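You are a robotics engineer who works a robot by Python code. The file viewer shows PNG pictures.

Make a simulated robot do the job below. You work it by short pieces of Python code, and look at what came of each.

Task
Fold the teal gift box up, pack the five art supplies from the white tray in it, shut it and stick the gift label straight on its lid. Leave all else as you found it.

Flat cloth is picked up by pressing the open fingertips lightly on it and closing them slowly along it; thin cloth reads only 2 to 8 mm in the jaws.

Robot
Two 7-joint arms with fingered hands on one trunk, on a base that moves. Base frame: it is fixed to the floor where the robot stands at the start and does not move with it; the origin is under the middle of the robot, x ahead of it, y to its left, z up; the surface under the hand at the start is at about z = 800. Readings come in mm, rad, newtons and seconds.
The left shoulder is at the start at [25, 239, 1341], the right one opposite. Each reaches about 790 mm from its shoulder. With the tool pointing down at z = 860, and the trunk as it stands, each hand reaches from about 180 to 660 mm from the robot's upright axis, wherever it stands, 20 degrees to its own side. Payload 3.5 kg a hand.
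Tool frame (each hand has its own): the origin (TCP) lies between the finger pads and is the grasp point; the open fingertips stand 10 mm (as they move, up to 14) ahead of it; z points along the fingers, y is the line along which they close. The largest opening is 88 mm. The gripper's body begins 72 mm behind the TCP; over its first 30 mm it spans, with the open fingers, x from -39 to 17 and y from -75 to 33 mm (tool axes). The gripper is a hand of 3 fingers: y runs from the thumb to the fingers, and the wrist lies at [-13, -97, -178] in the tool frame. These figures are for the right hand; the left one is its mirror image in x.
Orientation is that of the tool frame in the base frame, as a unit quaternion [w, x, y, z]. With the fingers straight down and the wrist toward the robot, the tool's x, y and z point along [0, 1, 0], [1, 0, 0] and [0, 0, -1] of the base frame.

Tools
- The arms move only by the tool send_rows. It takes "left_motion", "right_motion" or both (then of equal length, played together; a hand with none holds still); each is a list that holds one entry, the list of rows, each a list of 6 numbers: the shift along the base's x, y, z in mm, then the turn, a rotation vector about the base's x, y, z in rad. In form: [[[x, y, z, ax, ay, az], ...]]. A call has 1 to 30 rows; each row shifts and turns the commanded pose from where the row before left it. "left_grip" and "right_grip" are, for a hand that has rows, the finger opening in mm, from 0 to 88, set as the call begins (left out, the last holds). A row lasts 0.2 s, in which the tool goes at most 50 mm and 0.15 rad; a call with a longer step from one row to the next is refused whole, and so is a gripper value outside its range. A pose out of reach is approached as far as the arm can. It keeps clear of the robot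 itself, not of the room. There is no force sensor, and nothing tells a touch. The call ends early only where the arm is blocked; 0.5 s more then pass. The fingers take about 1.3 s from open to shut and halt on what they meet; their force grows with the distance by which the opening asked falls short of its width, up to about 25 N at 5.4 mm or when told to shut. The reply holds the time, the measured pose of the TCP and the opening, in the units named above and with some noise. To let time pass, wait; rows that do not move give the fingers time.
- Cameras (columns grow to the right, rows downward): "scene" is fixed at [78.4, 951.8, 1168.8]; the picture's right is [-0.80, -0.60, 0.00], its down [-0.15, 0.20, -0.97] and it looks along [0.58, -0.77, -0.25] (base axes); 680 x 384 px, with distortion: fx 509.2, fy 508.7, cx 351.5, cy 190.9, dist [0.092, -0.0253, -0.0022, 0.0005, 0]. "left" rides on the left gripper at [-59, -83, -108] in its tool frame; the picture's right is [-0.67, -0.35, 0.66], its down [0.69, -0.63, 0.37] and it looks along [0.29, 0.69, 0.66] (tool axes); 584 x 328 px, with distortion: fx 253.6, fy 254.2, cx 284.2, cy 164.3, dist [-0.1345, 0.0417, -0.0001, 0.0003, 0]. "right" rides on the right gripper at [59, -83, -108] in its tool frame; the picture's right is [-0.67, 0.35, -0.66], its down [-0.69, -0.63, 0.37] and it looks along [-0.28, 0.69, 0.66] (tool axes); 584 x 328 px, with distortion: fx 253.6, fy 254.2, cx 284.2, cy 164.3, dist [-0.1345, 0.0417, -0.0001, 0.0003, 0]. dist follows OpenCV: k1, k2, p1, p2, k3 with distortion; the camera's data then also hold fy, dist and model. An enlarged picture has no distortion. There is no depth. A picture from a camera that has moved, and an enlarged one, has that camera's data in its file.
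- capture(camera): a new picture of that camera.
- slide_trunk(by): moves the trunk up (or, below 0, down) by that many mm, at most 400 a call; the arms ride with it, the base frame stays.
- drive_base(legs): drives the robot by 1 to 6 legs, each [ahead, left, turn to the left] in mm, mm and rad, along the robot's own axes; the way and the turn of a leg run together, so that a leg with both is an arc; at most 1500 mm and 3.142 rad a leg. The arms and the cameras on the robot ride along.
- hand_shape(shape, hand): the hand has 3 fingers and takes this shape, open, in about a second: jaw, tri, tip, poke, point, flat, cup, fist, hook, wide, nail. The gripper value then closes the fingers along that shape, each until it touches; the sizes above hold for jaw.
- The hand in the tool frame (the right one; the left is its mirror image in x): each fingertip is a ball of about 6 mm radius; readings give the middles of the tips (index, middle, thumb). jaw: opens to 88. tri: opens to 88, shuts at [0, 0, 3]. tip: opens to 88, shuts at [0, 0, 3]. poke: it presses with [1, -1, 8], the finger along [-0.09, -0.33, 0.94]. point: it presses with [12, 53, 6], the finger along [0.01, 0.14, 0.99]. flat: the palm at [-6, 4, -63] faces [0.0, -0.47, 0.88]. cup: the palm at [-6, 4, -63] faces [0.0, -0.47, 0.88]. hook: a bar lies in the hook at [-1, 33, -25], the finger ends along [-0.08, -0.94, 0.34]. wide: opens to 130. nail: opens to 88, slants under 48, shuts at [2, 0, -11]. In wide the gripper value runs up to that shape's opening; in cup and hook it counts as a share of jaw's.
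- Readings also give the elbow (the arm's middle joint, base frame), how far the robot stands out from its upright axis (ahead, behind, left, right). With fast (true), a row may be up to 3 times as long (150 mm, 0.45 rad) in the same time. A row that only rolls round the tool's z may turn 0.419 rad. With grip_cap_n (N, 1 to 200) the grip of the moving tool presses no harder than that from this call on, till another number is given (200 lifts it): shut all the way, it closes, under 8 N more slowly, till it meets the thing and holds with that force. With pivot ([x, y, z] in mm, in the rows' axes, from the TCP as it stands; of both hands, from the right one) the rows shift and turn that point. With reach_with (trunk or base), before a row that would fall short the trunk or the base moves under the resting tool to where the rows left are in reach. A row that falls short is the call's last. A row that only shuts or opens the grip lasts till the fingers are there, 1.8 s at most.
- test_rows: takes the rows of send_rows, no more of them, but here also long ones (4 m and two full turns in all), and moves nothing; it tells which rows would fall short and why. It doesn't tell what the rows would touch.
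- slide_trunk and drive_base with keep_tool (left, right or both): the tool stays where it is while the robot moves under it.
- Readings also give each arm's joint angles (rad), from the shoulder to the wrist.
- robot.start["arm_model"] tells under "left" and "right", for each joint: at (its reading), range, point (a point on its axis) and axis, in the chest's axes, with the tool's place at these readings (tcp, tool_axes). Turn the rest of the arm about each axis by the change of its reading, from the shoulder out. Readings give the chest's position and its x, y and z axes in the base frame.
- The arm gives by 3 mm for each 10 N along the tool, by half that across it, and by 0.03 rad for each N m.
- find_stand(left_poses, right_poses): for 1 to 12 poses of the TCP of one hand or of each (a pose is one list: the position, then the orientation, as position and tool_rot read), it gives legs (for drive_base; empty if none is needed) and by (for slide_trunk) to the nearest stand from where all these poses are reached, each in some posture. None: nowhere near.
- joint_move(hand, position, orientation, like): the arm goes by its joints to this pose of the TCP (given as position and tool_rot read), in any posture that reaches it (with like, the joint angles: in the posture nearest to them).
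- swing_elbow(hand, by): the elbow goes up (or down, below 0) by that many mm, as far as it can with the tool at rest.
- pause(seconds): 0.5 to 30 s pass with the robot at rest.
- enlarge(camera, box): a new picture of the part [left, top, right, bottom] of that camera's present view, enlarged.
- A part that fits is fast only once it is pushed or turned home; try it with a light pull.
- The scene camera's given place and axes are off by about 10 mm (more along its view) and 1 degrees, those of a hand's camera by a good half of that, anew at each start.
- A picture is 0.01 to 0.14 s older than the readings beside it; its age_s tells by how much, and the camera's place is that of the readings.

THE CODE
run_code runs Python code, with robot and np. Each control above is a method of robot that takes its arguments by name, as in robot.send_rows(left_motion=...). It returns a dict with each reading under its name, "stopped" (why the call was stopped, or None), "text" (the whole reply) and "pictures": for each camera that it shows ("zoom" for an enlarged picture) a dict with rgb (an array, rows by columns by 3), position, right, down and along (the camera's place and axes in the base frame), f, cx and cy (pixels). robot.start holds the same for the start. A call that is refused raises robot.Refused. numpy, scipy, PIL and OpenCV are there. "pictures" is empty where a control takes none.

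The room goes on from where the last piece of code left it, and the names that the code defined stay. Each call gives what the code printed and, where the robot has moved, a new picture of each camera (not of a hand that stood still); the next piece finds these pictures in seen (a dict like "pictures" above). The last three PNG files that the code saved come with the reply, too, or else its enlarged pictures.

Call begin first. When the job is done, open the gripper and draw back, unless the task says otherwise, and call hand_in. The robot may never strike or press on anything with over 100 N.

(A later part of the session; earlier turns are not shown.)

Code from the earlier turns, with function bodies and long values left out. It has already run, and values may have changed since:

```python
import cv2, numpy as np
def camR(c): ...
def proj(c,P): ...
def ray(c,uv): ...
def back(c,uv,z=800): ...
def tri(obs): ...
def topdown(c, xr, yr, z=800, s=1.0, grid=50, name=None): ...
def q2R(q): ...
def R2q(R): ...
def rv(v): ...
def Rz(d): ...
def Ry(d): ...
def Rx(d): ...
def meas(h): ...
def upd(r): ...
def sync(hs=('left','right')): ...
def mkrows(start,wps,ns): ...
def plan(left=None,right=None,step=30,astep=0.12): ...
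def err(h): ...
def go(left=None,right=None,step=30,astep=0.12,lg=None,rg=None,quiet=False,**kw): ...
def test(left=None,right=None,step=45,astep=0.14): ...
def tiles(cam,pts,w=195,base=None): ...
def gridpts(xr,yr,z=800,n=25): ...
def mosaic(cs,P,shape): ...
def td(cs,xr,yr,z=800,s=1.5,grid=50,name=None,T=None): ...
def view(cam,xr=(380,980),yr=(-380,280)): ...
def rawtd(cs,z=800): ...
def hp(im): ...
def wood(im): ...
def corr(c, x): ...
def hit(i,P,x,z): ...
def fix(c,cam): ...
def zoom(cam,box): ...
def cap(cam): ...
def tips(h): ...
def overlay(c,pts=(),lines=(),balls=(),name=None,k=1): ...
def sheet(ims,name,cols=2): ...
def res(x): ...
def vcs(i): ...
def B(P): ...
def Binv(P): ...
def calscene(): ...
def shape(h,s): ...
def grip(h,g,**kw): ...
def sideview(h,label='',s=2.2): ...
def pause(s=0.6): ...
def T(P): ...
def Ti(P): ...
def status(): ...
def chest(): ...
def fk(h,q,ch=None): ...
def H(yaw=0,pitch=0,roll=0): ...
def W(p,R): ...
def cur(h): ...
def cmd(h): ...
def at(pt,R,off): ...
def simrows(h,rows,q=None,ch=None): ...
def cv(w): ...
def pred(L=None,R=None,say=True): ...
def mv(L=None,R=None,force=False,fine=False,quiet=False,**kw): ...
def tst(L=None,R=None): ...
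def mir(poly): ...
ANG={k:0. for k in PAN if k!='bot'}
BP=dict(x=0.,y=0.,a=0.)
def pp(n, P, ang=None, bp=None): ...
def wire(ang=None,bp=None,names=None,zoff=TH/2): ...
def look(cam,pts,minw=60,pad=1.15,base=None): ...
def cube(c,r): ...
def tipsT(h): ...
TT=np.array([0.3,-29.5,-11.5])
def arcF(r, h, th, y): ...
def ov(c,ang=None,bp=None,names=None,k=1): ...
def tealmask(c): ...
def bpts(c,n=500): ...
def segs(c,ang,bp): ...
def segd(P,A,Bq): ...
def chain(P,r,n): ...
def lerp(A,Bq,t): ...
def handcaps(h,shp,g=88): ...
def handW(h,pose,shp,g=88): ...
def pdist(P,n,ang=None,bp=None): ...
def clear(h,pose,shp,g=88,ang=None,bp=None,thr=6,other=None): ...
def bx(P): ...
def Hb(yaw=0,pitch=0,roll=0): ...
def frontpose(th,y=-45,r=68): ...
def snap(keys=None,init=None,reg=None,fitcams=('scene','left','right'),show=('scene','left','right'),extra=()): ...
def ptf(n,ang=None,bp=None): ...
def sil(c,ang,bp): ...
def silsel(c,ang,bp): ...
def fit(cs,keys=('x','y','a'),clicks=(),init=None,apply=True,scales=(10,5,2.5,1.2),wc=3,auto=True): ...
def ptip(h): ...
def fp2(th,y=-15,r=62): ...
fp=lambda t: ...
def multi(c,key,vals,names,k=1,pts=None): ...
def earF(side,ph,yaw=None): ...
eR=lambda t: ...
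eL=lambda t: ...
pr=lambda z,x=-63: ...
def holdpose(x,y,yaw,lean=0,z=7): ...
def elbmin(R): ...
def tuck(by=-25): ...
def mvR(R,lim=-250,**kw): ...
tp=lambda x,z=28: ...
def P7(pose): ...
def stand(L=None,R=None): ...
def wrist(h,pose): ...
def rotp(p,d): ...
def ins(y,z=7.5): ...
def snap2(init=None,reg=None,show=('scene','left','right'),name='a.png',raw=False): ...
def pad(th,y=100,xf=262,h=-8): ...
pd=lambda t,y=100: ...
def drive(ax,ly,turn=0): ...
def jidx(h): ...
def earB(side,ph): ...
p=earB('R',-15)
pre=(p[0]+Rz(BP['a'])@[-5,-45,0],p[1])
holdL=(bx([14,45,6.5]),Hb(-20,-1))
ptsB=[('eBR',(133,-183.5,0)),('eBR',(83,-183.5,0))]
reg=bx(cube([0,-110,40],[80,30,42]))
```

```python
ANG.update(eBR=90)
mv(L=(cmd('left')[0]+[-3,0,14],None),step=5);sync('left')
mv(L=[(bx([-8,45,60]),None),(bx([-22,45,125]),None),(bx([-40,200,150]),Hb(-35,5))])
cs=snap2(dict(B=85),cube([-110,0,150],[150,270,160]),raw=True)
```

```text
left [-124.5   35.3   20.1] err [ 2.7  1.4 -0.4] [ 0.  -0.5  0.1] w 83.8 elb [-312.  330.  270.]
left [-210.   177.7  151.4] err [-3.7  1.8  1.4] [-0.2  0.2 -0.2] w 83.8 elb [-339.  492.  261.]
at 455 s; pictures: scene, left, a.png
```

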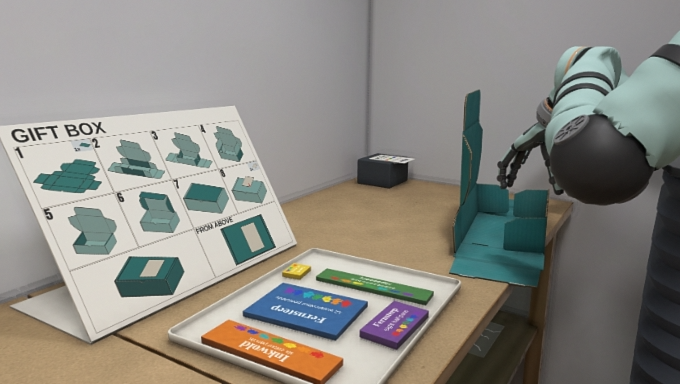

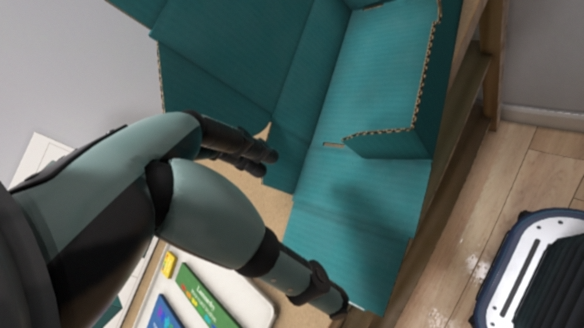

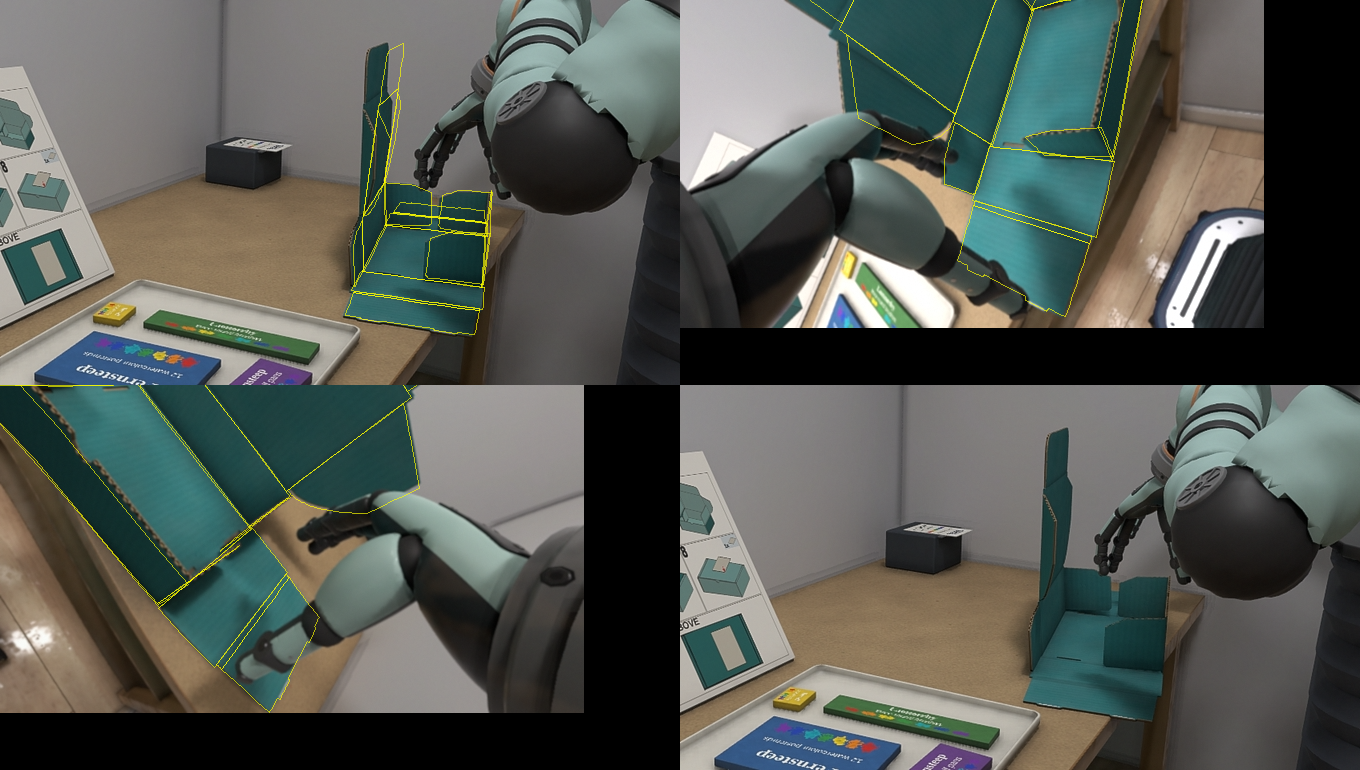

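```python
ANG.update(B=84,lid=5,F=90);BP.update(x=-128.5,y=-12.5,a=10.6)
holdR=(bx([15,-40,6.5]),Hb(15,-1))
for ph in(-15,0,20,40,60,90,110,135): print(ph,clear('left',earB('L',ph),'jaw',88,{'eBL':max(ph,0),'B':90},other=handW('right',holdR,'jaw'),thr=8))
p=earB('L',-18);pre=(p[0]+Rz(BP['a'])@[-5,45,0],p[1]);print(clear('left',pre,'jaw',thr=15))
mvR([(bx([-22,-40,125]),holdR[1]),(bx([-12,-40,60]),holdR[1]),(bx([8,-40,20]),holdR[1])],fine=True)
mv(R=[(bx([15,-40,15]),holdR[1]),holdR],step=4)
mv(L=[(pre[0]+[-50,20,50],pre[1]),pre,p],fine=True)
mv(L=[earB('L',t) for t in range(-10,51,5)],step=6)
cs=snap2(dict(eBL=50,B=90),bx(cube([40,100,50],[70,100,55])),show=('scene','left'))
```

```text
-15 palm-wL:7
0 index-eBL:1 middle-eBL:7
20 index-eBL:1
40 index-eBL:-0
60 index-eBL:-2
90 index-eBL:-5 middle-eBL:7
110 index-eBL:-6 middle-eBL:1
135 index-eBL:-6 middle-eBL:-6

right [-112.9  -50.5   19.6] err [ 0.4 -0.2 -0.4] [-0.   0.1  0.2] w 86.0 elb [-482. -154.  192.]
right [-108.3  -48.7   10. ] err [-1.9  0.4  3.5] [ 0.1 -0.3 -0.1] w 85.6 elb [-475. -153.  187.]
left [-104.5  180.5   39.9] err [-0.  -0.8 -2. ] [-0.   0.2  0.1] w 83.8 elb [-318.  448.  262.]
left [-160.5  169.9   46.5] err [-1.7  0.3 -0.4] [-0.1 -0.  -0.1] w 82.8 elb [-351.  480.  250.]
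at 468 s; pictures: scene, right, left, a.png
```

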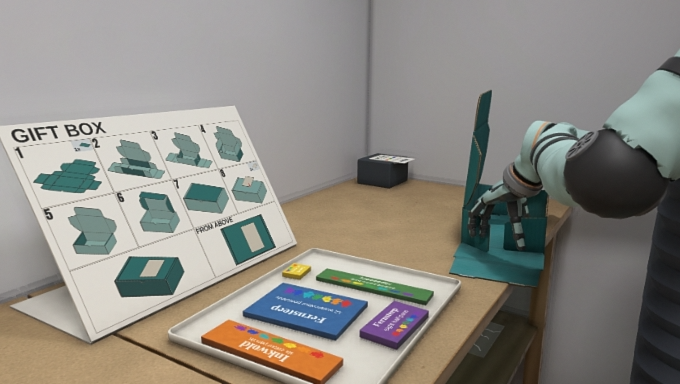

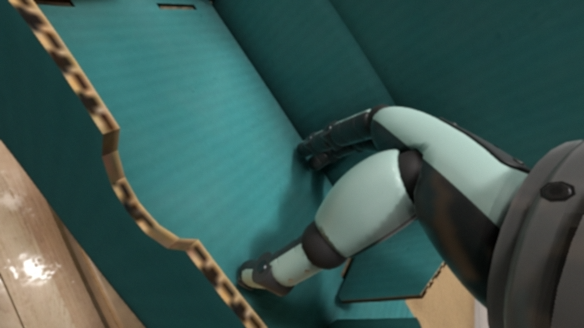

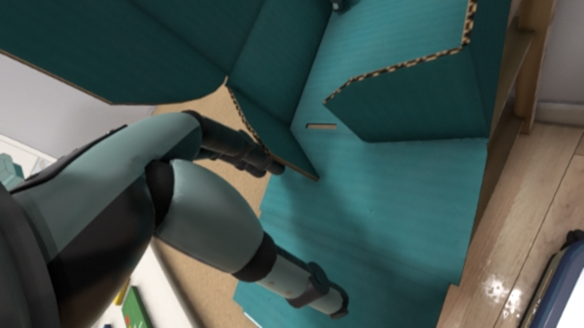

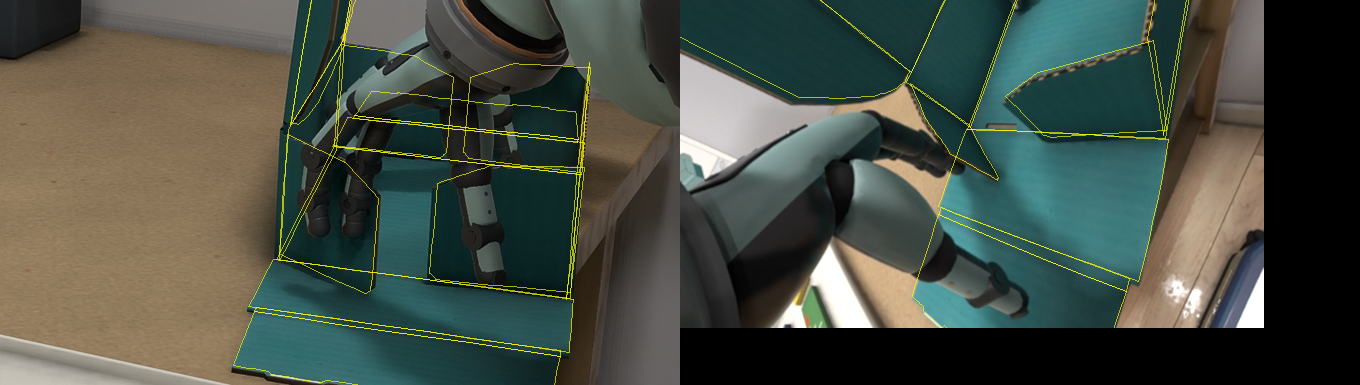

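```python
mv(L=[earB('L',t) for t in range(55,136,5)],step=8)
mv(L=[earB('L',t) for t in range(125,64,-10)],step=10)
ANG.update(eBL=89,eFL=80,B=86)
def earF2(side,ph):
    s_=1 if side=='L' else -1;h='left' if side=='L' else 'right'
    return at(pp('eF'+side,[-76-48,s_*(112.5+54),-8],{'eF'+side:ph,'F':90}),Hb(-80*s_,0),jidx(h)+[7*s_,0,0]*np.array(np.interp(ph,[90,135],[0.5,1.6])))
for ph in(65,80,100,120,135): print(ph,clear('left',earF2('L',ph),'jaw',88,{'eFL':max(ph,80)},other=handW('right',holdR,'jaw'),thr=8))
pred(L=[earF2('L',t) for t in(65,100,135)])
```

```text
left [-149.   106.6   48.5] err [-1.2  1.3 -1. ] [-0.2 -0.1  0.2] w 79.8 elb [-322.  440.  257.]
left [-163.9  161.9   46. ] err [ 0.5  2.2 -1. ] [ 0.1  0.1 -0. ] w 79.8 elb [-353.  482.  248.]
65 index-eFL:8 middle-eFL:8
80 index-eFL:-6 middle-eFL:-6
100 index-eFL:-7 middle-eFL:-2
120 index-eFL:-6 middle-eFL:-0
135 index-eFL:-6 middle-eFL:-0
pred left elbow end [-283.  470.  311.] min y 470.0 min z 256.0 q [ 0.88  0.49 -1.42  1.69  0.94 -0.84  0.53] short 0.0
at 476 s; pictures: scene, left
```

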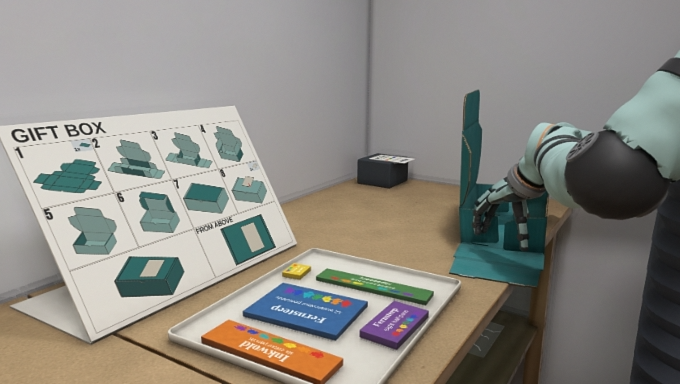

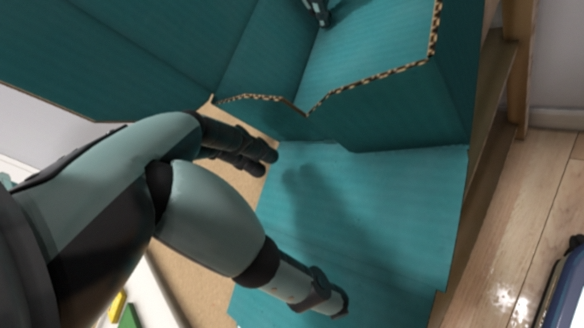

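```python
mv(L=[(cmd('left')[0]+Rz(BP['a'])@[-10,25,0],None),earF2('L',60)],fine=True)
mv(L=[earF2('L',t) for t in range(70,131,10)]+[earF2('L',132)],step=8)
reg=bx(cube([-40,100,40],[45,45,42]));ptsF=[('eFL',(-133,183.5,0)),('eFL',(-83,183.5,0))]
i1=multi(look('scene',reg),'eFL',range(80,151,10),None,pts=ptsF)
mv(L=[earF2('L',t) for t in range(120,59,-15)],step=10)
mv(L=(bx([-30,170,140]),Hb(-50,10)))
reg=bx(cube([0,110,40],[85,30,42]))
sheet([i1,ov(look('scene',reg),dict(eFL=88)),ov(cap('left'),dict(eFL=88))],'a.png')
```

```text
left [-203.5  171.6   50.3] err [ 0.3  0.2 -1.2] [-0.2  0.1  0.2] w 79.8 elb [-301.  528.  330.]
left [-196.5  106.5   52.1] err [-0.4  0.1  0.6] [-0.3  0.3  0.3] w 79.0 elb [-281.  473.  311.]
left [-203.5  171.3   51.3] err [ 0.3 -0.1 -0.2] [-0.3  0.3  0.1] w 79.7 elb [-299.  527.  334.]
left [-189.5  146.9  138.6] err [-0.3 -2.2 -1.4] [-0.2  0.1  0.3] w 79.7 elb [-264.  480.  348.]
at 487 s; pictures: scene, left, a.png
```

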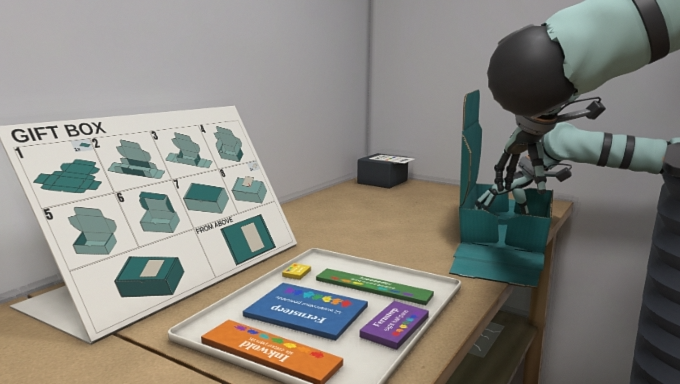

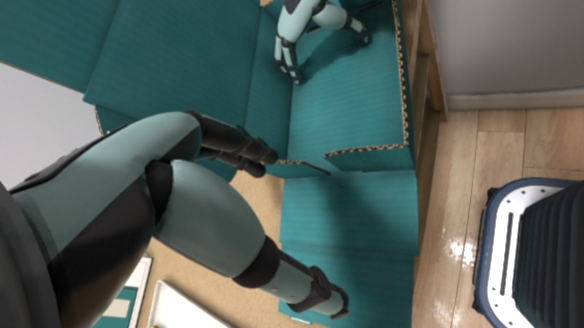

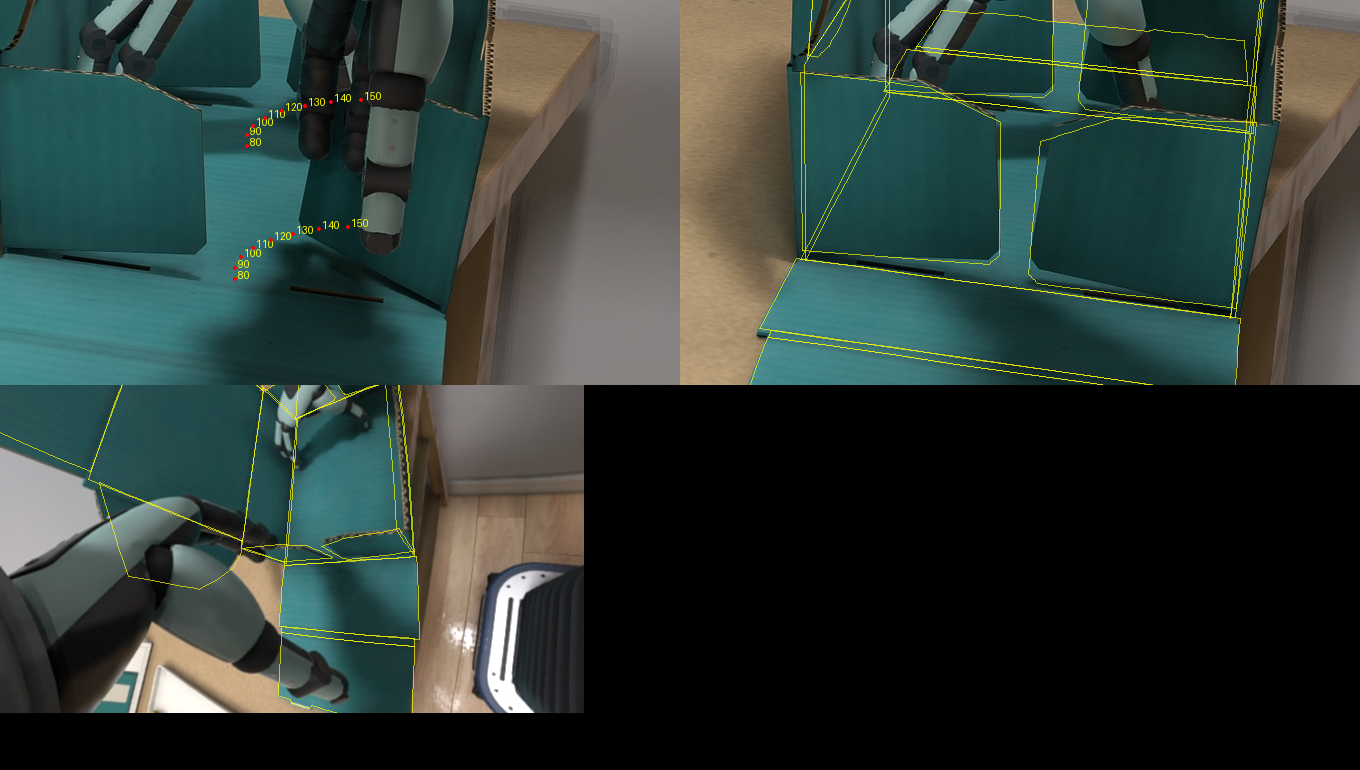

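```python
ANG.update(F=83,B=83,lid=5,eFL=88,eBL=89,wL=22)
cs=snap2(None,bx(cube([80,60,200],[60,120,130])),show=('scene','left'))
WI=np.array([-5,22.5,2.5])
def wr(psi,dz=0,h=-9): 
    p=pp('wL',[250,104.5+9,h],{'wL':np.clip(psi+63.5,-25,22)});return at(p+[0,0,dz],Hb(psi,0),WI)
for psi,w in((-20,22),(-41,22),(-70,-6),(-92,-28)): print(psi,wr(psi)[0].round(),clear('left',wr(psi),'jaw',33,{'wL':w},other=handW('right',holdR,'jaw'),thr=10))
for dz in(20,40,60): print(clear('left',wr(-20,dz,-13),'jaw',33,thr=10))
pred(L=[wr(-20,70),wr(-20),wr(-100)])
```

```text
-20 [-79. 128. 177.] index-lid:4 index-tuck:7 index-wL:1 palm-lid:9 palm-tuck:2
-41 [-75. 135. 177.] index-lid:1 index-tuck:5 index-wL:1 palm-lid:10 palm-tuck:3 thumb-wL:-0
-70 [-59. 138. 177.] index-lid:1 index-tuck:2 index-wL:1 palm-lid:9 palm-tuck:1 thumb-wL:-1
-92 [-48. 136. 177.] index-lid:-1 index-tuck:-1 index-wL:1 palm-lid:9 palm-tuck:-0 thumb-wL:-0
index-lid:8 index-tuck:9 index-wL:5 palm-tuck:4
index-lid:8 index-tuck:10 index-wL:4 palm-tuck:6

pred left elbow end [-231.  438.  391.] min y 434.0 min z 354.0 q [ 1.17  0.46 -1.14  1.19  2.   -1.16 -0.49] short 0.0
at 489 s; pictures: a.png
```

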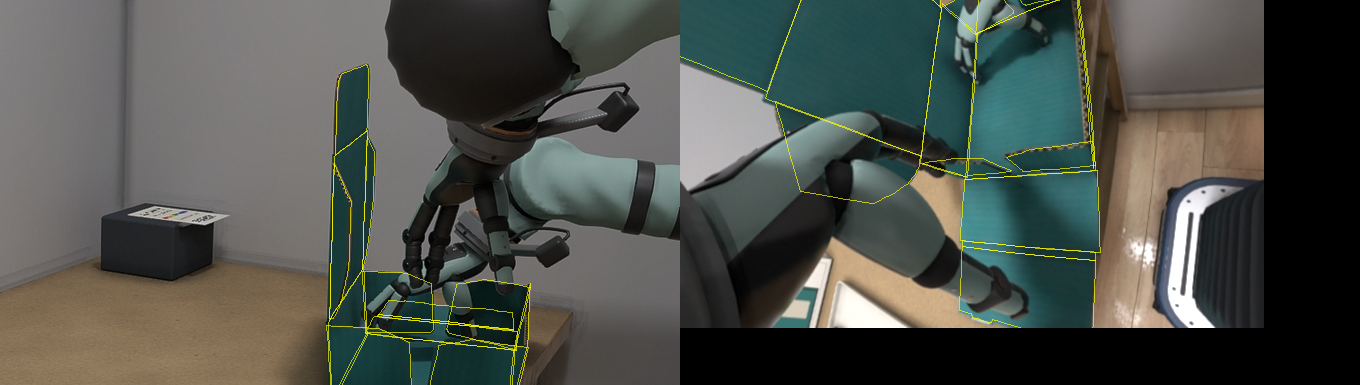

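```python
def wr(psi,l=12,h=-9.5): 
    p=pp('wL',[248,104.5+l,h],{'wL':np.clip(psi+63.5,-25,22)});return at(p,Hb(psi,0),WI)
mv(L=(bx([-10,230,175]),Hb(-20,0)),lg=33)
mv(L=[wr(-15,85,-14),wr(-15,12,-13)],fine=True,step=15)
i0=ov(look('scene',bx(cube([80,130,180],[50,50,60]))))
mv(L=[wr(p_) for p_ in(-30,-41,-55,-70,-85,-97)],step=8,astep=0.08)
i1=ov(look('scene',bx(cube([80,130,180],[50,50,60]))),dict(wL=-27));j1=ov(cap('right'),dict(wL=-27))
mv(L=[wr(p_) for p_ in(-80,-60)]+[at(pp('wL',[248,118,-13],{'wL':0}),Hb(-35,0),WI),at(pp('wL',[248,200,-13],{'wL':0}),Hb(-35,0),WI)],step=15)
mv(L=(bx([-20,220,170]),Hb(-30,0)),lg=88)
sheet([i0,i1,j1,ov(look('scene',bx(cube([80,130,150],[80,50,100]))),dict(wL=0))],'a.png')
```

```text
left [-180.1  211.2  174.2] err [ 0.6 -0.6 -0.8] [-0.6  0.1  0.1] w 30.9 elb [-292.  531.  336.]
left [-78.4 131.6 174.7] err [-0.2  1.3 -0.4] [-0.2 -0.2  0.2] w 34.4 elb [-249.  431.  348.]
left [-44.5 137.7 177.1] err [ 0.4 -0.8  2.2] [ 0.2  0.4 -0.1] w 28.8 elb [-233.  443.  387.]
left [-82.6 217.8 177.9] err [1.3 1.1 3. ] [-0.3  0.1 -0.2] w 31.8 elb [-269.  536.  388.]
left [-188.5  199.7  171. ] err [ 0.1 -0.4  1. ] [-0.6  0.1  0. ] w 80.7 elb [-283.  534.  352.]
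at 506 s; pictures: scene, left, a.png
```

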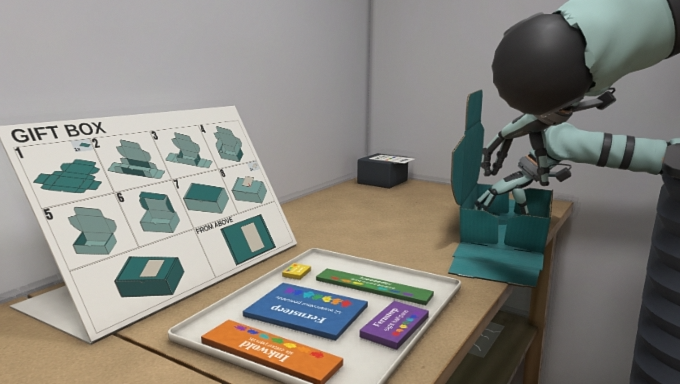

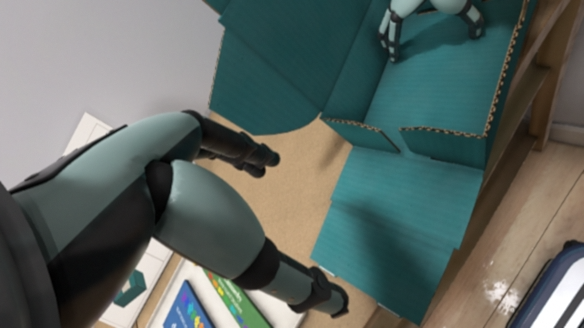

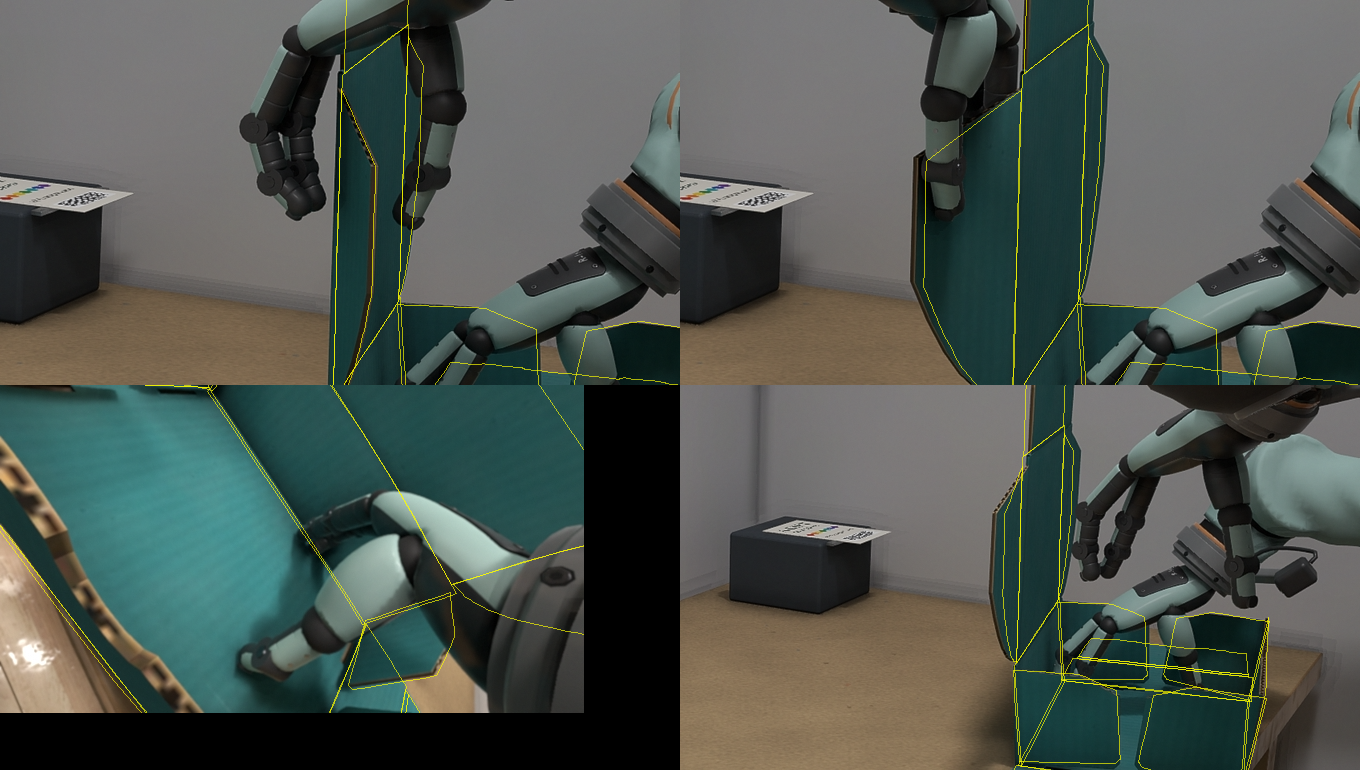

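```python
ANG.update(wL=-7)
def chainang(side,u):
    # u: 0..90 raises the outer wall, beyond 90 bends the double crease
    d0=min(13,max(u,0)*0.4);S=min(u,90);d=d0+max(u-90,0)/2
    return {'S'+side:S,'t'+side:d,'I'+side:d}
def hook(side,u,xf=-58,yf=260.5,yaw=None):
    s_=1 if side=='L' else -1
    pitch=np.interp(u,[0,60,130],[-25,-20,-5])
    return at(pp('I'+side,[xf,s_*yf,-7.5],chainang(side,u)),Hb(-90*s_ if yaw is None else yaw,pitch),TT)
holdR=(bx([8,-45,6.5]),Hb(35,-1))
print(clear('right',holdR,'jaw',thr=10))
for u in(-3,0,20,45,70,90,110,130): print(u,hook('L',u)[0].round(),clear('left',hook('L',u),'nail',45,chainang('L',u),other=handW('right',holdR,'jaw'),thr=8))
pred(L=[hook('L',-4,yf=283)]+[hook('L',u) for u in(0,30,60,90,120)])
```

```text
index-bot:-4 middle-bot:-4 thumb-bot:-4 thumb-table:-1
-3 [-228.  201.  -12.] index-IL:6 thumb-IL:1
0 [-228.  202.   -4.] thumb-IL:1
20 [-226.  189.   63.] thumb-IL:1
45 [-217.  142.  118.] thumb-IL:0
70 [-206.   86.  141.] thumb-IL:0
90 [-197.   37.  139.] thumb-IL:0
110 [-193.   17.  126.] thumb-IL:-0
130 [-191.    3.  106.] index~cam:25 thumb-IL:-0
pred left elbow end [-209.  343.  475.] min y 343.0 min z 298.0 q [ 1.6   0.24 -2.    1.59  0.46 -0.24  1.39] short 0.0
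at 506 s; pictures: none, as the robot has not moved
```

```python
mv(R=(cmd('right')[0]+[-3,0,13],None),step=5);sync('right')
mv(R=(holdR[0]+[0,0,13],holdR[1]),fine=True);mv(R=holdR,step=4)
shape('left','nail');grip('left',45);sync('left')
p=hook('L',-4,yf=284)
mv(L=[(p[0]+[0,0,120],p[1]),(p[0]+[0,0,35],p[1])],fine=True)
mv(L=[p,hook('L',-3)],step=8)
cs=snap2(None,bx(cube([-30,230,20],[70,70,40])),show=('scene','left'));print(tipsT('left')[2],pp('IL',[-58,260.5,-7.5]))
```

```text
right [-111.2  -48.8   20. ] err [-1.8  0.2  0.5] [-0.1  0.1 -0.1] w 79.9 elb [-480. -154.  189.]
right [-114.3  -56.5   20.3] err [-1.9 -1.3  0.8] [-0.1  0.5  0.1] w 81.0 elb [-457. -194.  206.]
right [-113.3  -56.9    9.8] err [-1.  -1.7  3.3] [ 0.5 -0.2 -0. ] w 80.5 elb [-455. -193.  205.]
left [-231.3  224.9   19.2] err [ 0.7  1.  -0.1] [ 0.   0.1 -0. ] w 44.8 elb [-345.  582.  328.]
left [-226.7  202.3  -11. ] err [1.1 1.1 0.5] [-0.   0.3 -0.1] w 44.3 elb [-339.  551.  304.]
[-232.457  232.072  -13.747] [-233.43   232.885   -6.   ]
at 520 s; pictures: scene, right, left, a.png
```

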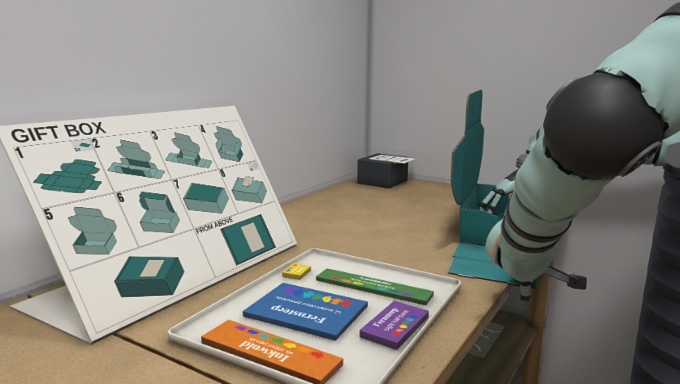

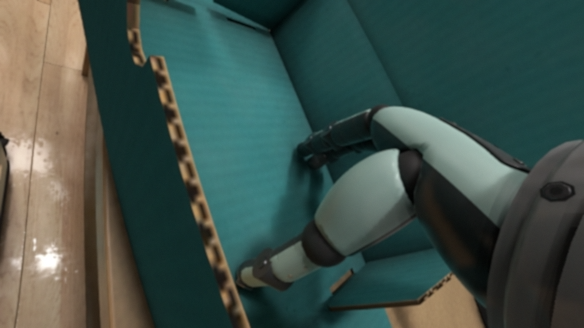

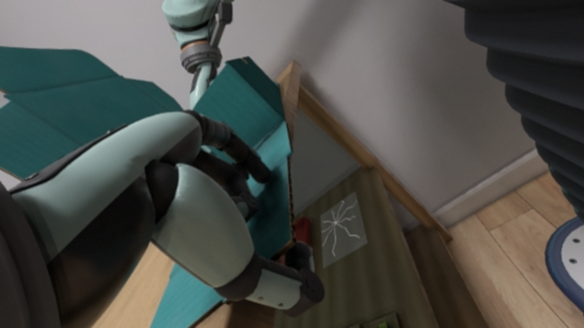

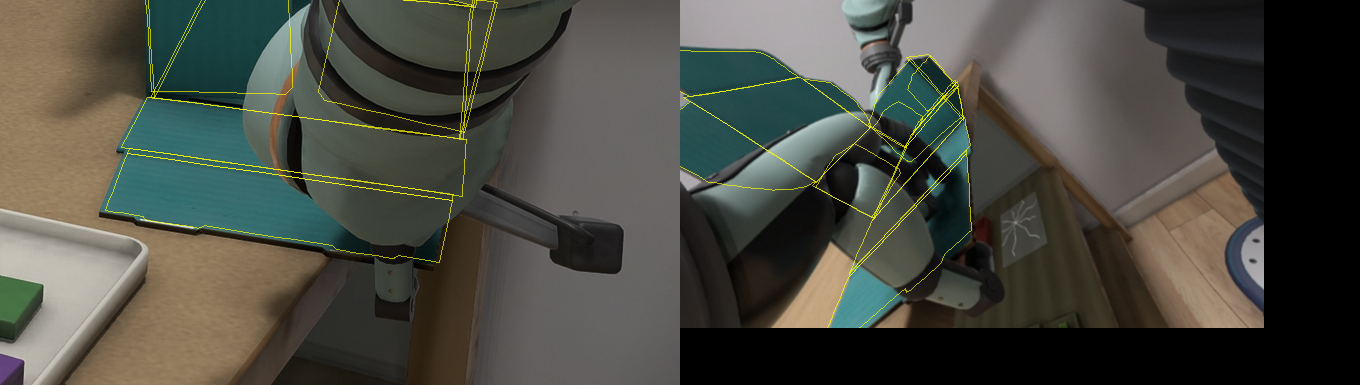

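```python
BP.update(a=9.9,y=-11,x=-128.3)
mv(L=[hook('L',u) for u in range(0,61,5)],step=12)
cs=snap2(chainang('L',60),bx(cube([0,160,70],[90,70,75])))
```

```text
left [-206.9  113.1  134.3] err [ 2.   1.1 -0.7] [-0.2  0.5 -0.2] w 44.0 elb [-249.  515.  408.]
at 528 s; pictures: scene, left, a.png
```

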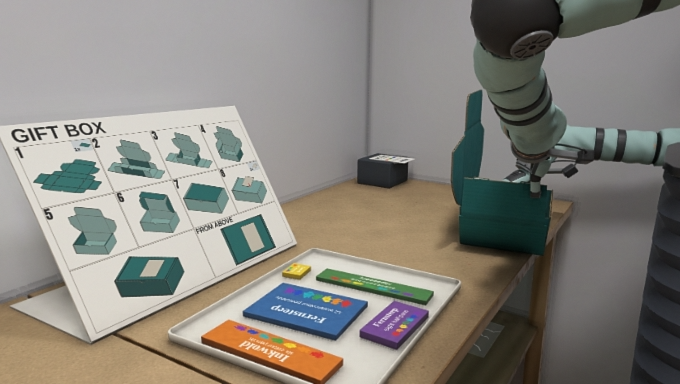

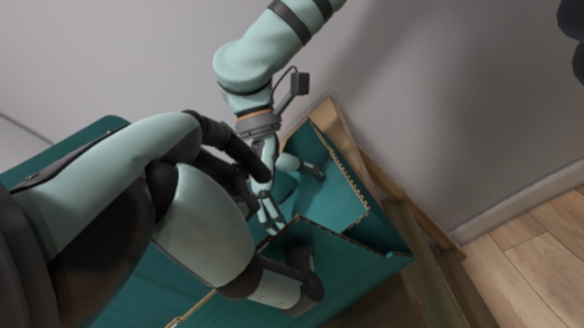

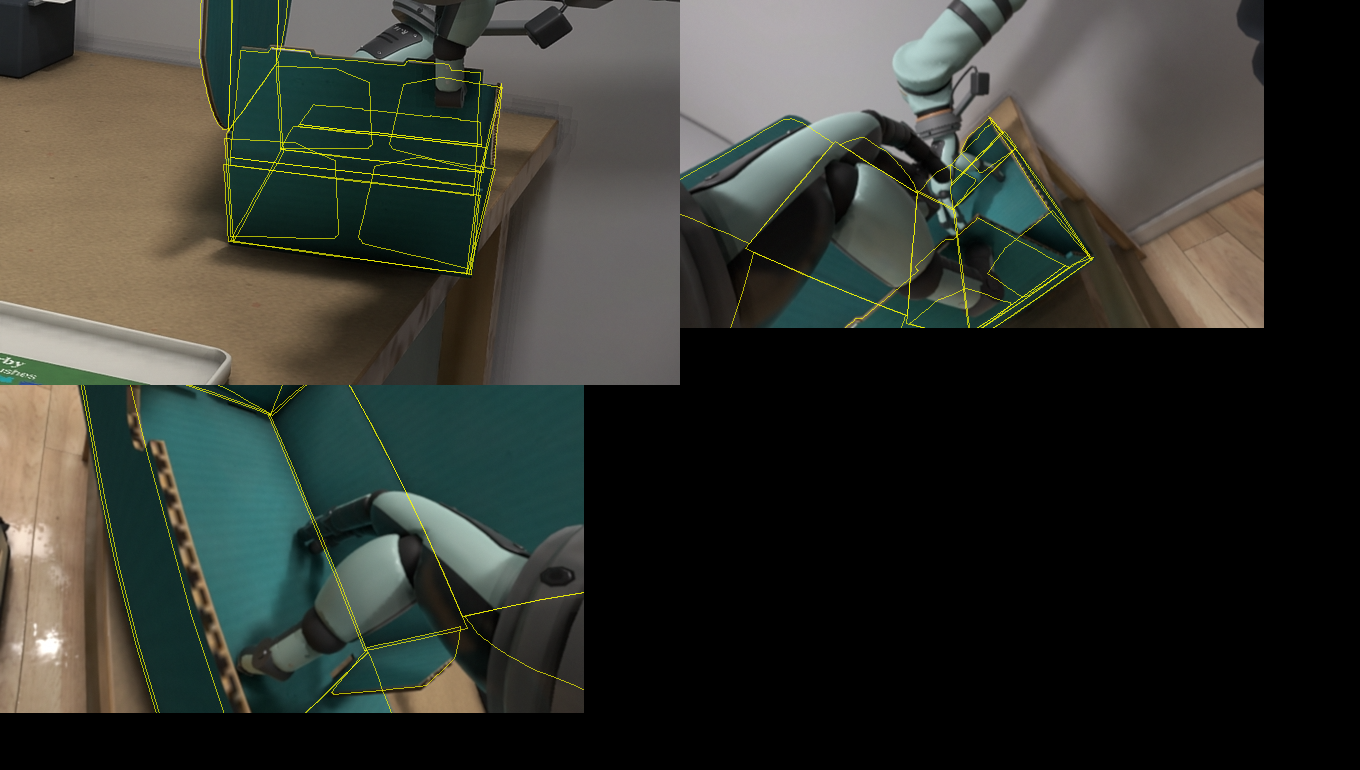

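```python
mv(L=[hook('L',u) for u in range(65,101,5)],step=12)
cs=snap2(chainang('L',100),bx(cube([0,110,70],[90,50,75])),show=('scene','left'));i0=[ov(c) for c in cs.values()]
mv(L=[hook('L',u) for u in range(105,131,5)],step=12)
cs=snap2(chainang('L',130),bx(cube([0,110,70],[90,50,75])),show=('scene','left'))
sheet(i0+[ov(c) for c in cs.values()],'a.png')
```

```text
left [-192.1   29.8  135.1] err [2.4 0.8 1.9] [-0.2  0.3 -0.1] w 44.3 elb [-209.  399.  452.]
left [-188.3    4.9  108.1] err [ 2.  -0.   2.2] [-0.   0.3 -0.1] w 44.8 elb [-211.  333.  465.]
at 535 s; pictures: scene, left, a.png
```

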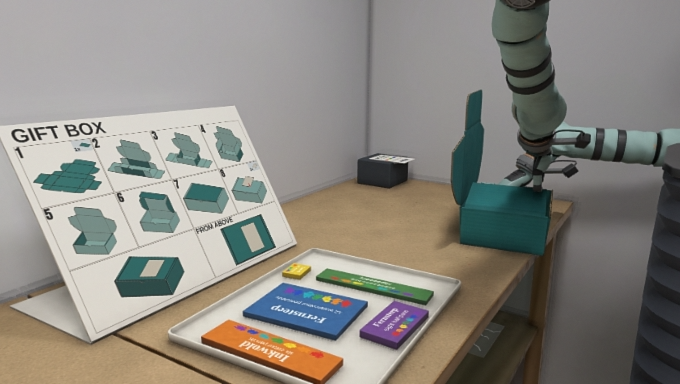

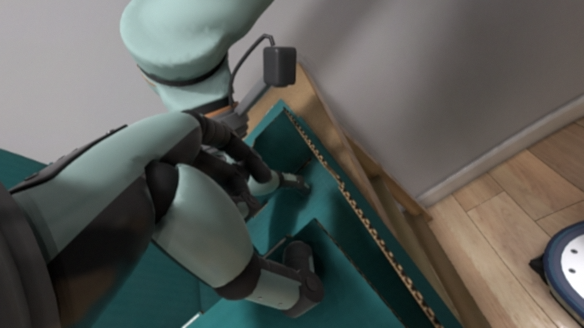

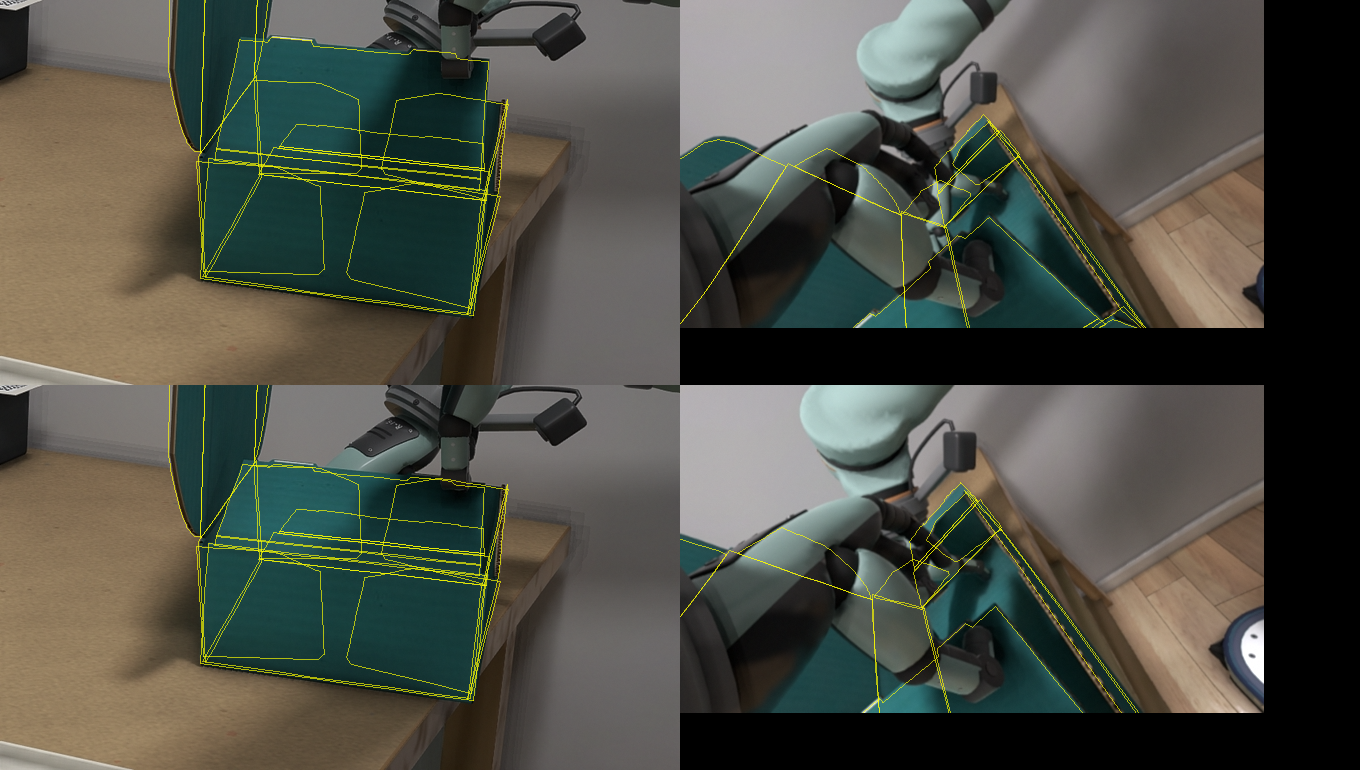

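```python
mv(L=[hook('L',u) for u in range(120,49,-10)],step=15)
mv(L=(cmd('left')[0]+Rz(BP['a'])@[-10,50,50],Hb(-70,0)))
shape('left','jaw');sync('left')
cs=snap2(dict(SL=55,tL=12,IL=12),bx(cube([0,140,70],[90,50,75])),raw=True)
```

```text
left [-210.   135.1  125.4] err [2.8 1.  0.9] [0.2 0.1 0.1] w 43.8 elb [-263.  530.  406.]
left [-228.4  181.3  173.7] err [ 2.8 -0.4 -0.8] [-0.3  0.1  0.2] w 43.8 elb [-243.  530.  488.]
at 543 s; pictures: scene, left, a.png
```

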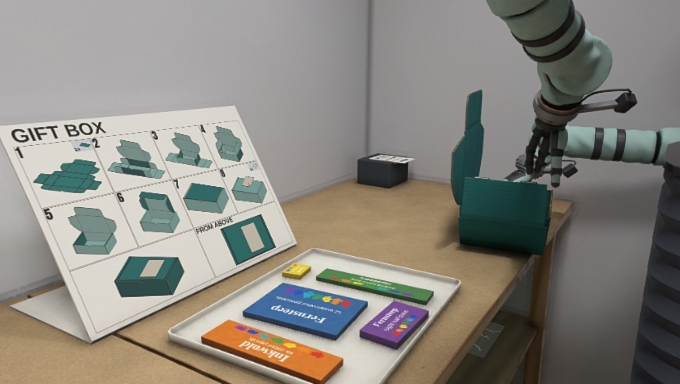

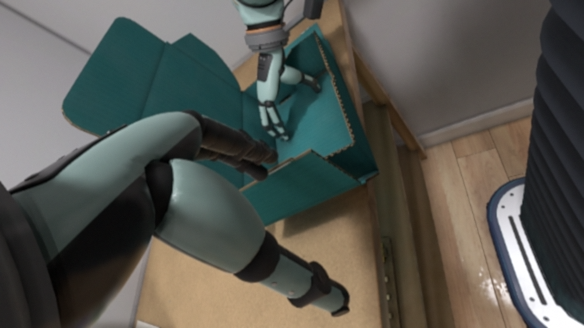

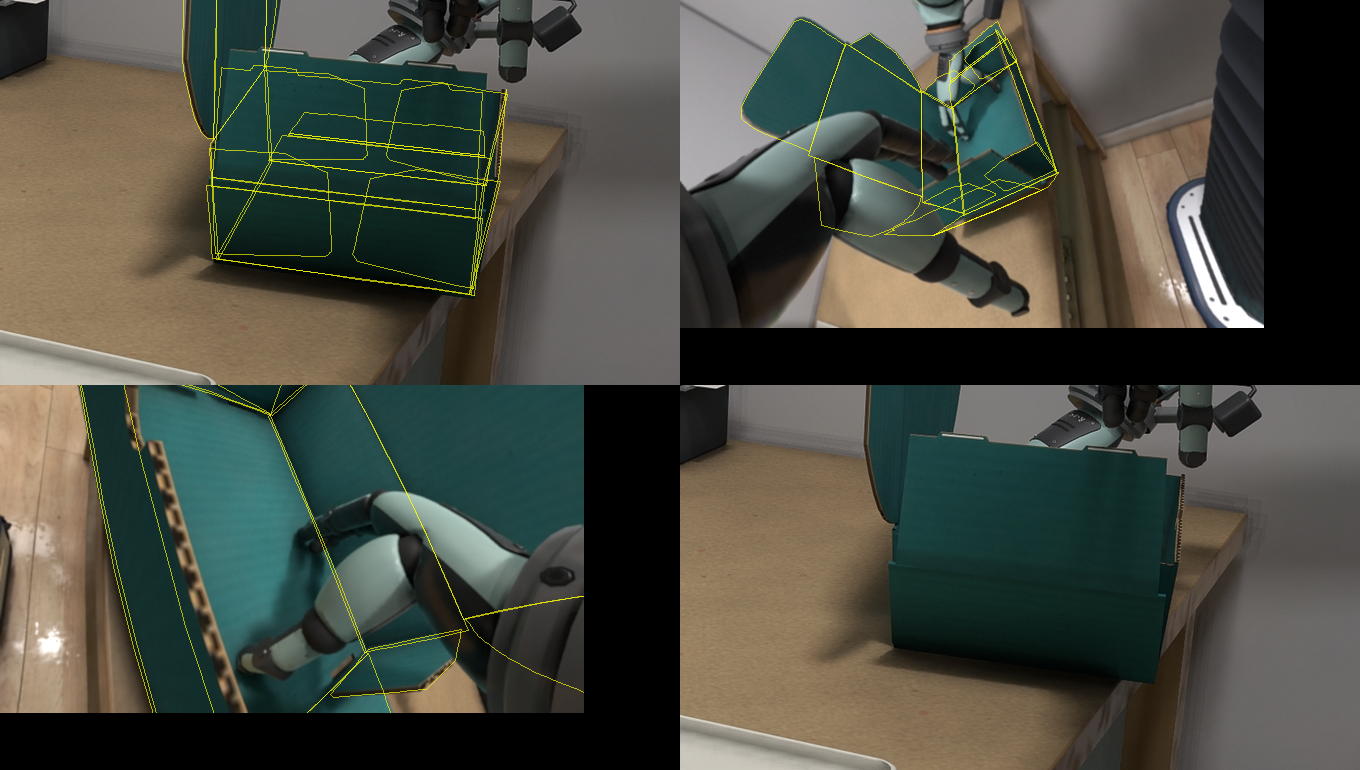

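```python
c,d=cs['scene'],cs['left']
fit([],('SL','IL'),init=dict(tL=16),clicks=[(c,'IL',(70.5,269,-1.5),(231,50)),(c,'IL',(-70.5,269,-1.5),(486,74)),(c,'SL',(77.5,190.3,-1.5),(209,176)),(c,'SL',(-77.5,190.3,-1.5),(485,210)),(d,'IL',(-70.5,269,0),(312,150))])
def jawtips(h,g):
    sx=-1 if h=='left' else 1
    return np.array([-2*sx,g/2+6,2.5]),np.array([0,-g/2-6,2.])
def rollang(side,v):
    # v: total bend of the double crease (deg); the outer wall comes upright by v=70
    return {'S'+side:float(np.interp(v,[20,36,70],[50,62,90])),'t'+side:v/2,'I'+side:v/2}
def roll(side,v,xf=0):
    s_=1 if side=='L' else -1;h='left' if side=='L' else 'right';A=rollang(side,v)
    d=np.interp(v,[30,90,140,180],[60,56,54,50])
    Pf=pp('I'+side,[xf,s_*(197+d),-7.5],A);q=(Pf-[BP['x'],BP['y'],0])@Rz(BP['a']);fy,fz=q[1]*s_,q[2]
    pitch=np.interp(v,[20,70,100,135,180],[-25,-30,-22,-3,0]);cp=np.cos(np.radians(pitch))
    ty=np.interp(v,[70,100,135,165,180],[134,127,126,125,123])
    g=float(np.clip((ty-fy)/cp-12,6,80)) if v>=70 else 80.
    R=Hb(-90*s_,pitch);return at(Pf,R,jawtips(h,g)[0]),g
for v in(20,36,50,70,85,100,115,130,145,160,170,180):
    P,g=roll('L',v);print(v,round(g),P[0].round(),clear('left',P,'jaw',g,rollang('L',max(v,36)),other=handW('right',holdR,'jaw'),thr=6))
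pred(L=[roll('L',v)[0] for v in(20,70,100,135,180)])
```

```text
fit {'SL': 62.2, 'IL': 12.5} median 1.59
20 80 [-171.  222.  101.] 
36 80 [-163.  179.  116.] index-IL:1 middle-IL:1
50 80 [-156.  138.  114.] index-IL:1 middle-IL:1
70 73 [-147.   86.   89.] index-IL:0 middle-IL:0
85 72 [-146.   81.   78.] index-IL:0 middle-IL:0
100 67 [-146.   79.   66.] index-IL:-0 middle-IL:-0 thumb-SL:5
115 60 [-146.   79.   57.] index-IL:-0 middle-IL:-0 thumb-SL:4
130 52 [-147.   82.   49.] index-IL:-0 middle-IL:-0 thumb-SL:4 thumb-tL:5
145 42 [-147.   86.   40.] index-IL:-0 middle-IL:-0 thumb-SL:1 thumb-eFL:6 thumb-tL:2
160 29 [-148.   92.   33.] index-IL:-0 middle-IL:-0 thumb-SL:3 thumb-eFL:5 thumb-tL:4
170 20 [-149.   95.   30.] index-IL:-0 middle-IL:-0 thumb-SL:2 thumb-eFL:4
180 10 [-150.   99.   29.] index-IL:-0 middle-IL:-0 middle-eBL:5 thumb-SL:1 thumb-eFL:3
pred left elbow end [-214.  365.  435.] min y 365.0 min z 346.0 q [ 1.46  0.26 -2.19  1.35  0.45  0.    1.18] short 0.0
at 543 s; pictures: none, as the robot has not moved
```

```python
def roll(side,v,xf=0):
    s_=1 if side=='L' else -1;h='left' if side=='L' else 'right';A=rollang(side,v)
    d=np.interp(v,[30,90,140,180],[60,56,54,50])
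    Pf=pp('I'+side,[xf,s_*(197+d),-7.5],A);q=(Pf-[BP['x'],BP['y'],0])@Rz(BP['a']);fy,fz=q[1]*s_,q[2]
    pitch=np.interp(v,[20,70,100,135,180],[-25,-30,-22,-3,0]);cp=np.cos(np.radians(pitch))
    ty=np.interp(v,[70,100,135,165,180],[130,123,123.5,123,122.5])
    g=float(np.clip((ty-fy)/cp-12,6,80)) if v>=70 else 80.
    R=Hb(-90*s_,pitch);return at(Pf,R,jawtips(h,g)[0]),g
P,g=roll('L',14)
mv(L=(P[0]+[0,10,50],P[1]),lg=80)
upd(robot.swing_elbow(hand='left',by=-110));sync('left');status()
o=simrows('left',plan(cv([roll('L',v)[0] for v in(14,70,100,135,180)]),None,1e9,1e9)['left']);print(np.array([a[0] for a in o])[::2].round(2))
mv(L=P,fine=True)
mv(L=[roll('L',v)[0] for v in(22,30,36,43,50,57,64)],step=12)
for v in(72,85,100):
    P,g=roll('L',v);mv(L=P,lg=g,step=6)
cs=snap2(rollang('L',100),bx(cube([0,100,60],[90,60,65])),raw=True)
```

```text
left [-172.2  238.9  147.8] err [-0.2  0.9 -0.2] [ 0.2  0.1 -0.2] w 80.0 elb [-299.  595.  450.]
left tcpT [-172.5  239.8  149.3] elbowT [-372.  609.  337.] q [0.571, 0.983, -0.974, 1.881, -1.407, 0.62, 1.929] jaw 80.0
right tcpT [-113.2  -54.9   11.3] elbowT [-456. -193.  204.] q [0.162, 0.36, -0.202, 1.55, 1.114, -1.239, -0.319] jaw 75.5
baseT [-548.  145.] out [490.0, 246.0, 535.0, 404.0] rightmost -259 chest [-569.  148.  482.] [-357.0, 98.0]
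[[ 0.55  0.94 -0.98  1.84 -1.4   0.62  1.88]
 [ 0.52  0.86 -0.99  1.74 -1.38  0.62  1.78]
 [ 0.57  0.75 -1.04  1.68 -1.44  0.56  1.86]
 [ 0.62  0.62 -1.08  1.59 -1.47  0.51  1.92]
 [ 0.66  0.48 -1.09  1.47 -1.49  0.48  1.93]
 [ 0.78  0.46 -1.24  1.42 -1.66  0.44  2.21]
 [ 0.88  0.45 -1.35  1.42 -1.87  0.48  2.5 ]
 [ 0.96  0.41 -1.41  1.39 -2.02  0.58  2.66]
 [ 0.98  0.4  -1.46  1.36 -2.07  0.65  2.69]]
left [-172.6  225.8   98.5] err [-0.5 -2.2  0.5] [ 0.6 -0.2  0.4] w 80.0 elb [-372.  586.  312.]
left [-149.8  100.5  100.4] err [ 0.1 -0.8  2.5] [0.  0.1 0.1] w 78.8 elb [-325.  498.  280.]
left [-145.5   83.    91.7] err [1.2 0.2 2.6] [0.1 0.1 0.1] w 65.5 elb [-321.  482.  273.]
left [-146.3   78.4   80.8] err [-0.2 -0.9  2.1] [ 0.3 -0.2  0.2] w 66.0 elb [-310.  475.  284.]
left [-144.6   75.1   68.9] err [ 1.  -1.7  2. ] [0.1 0.2 0.2] w 62.7 elb [-298.  466.  290.]
at 557 s; pictures: scene, left, a.png
```

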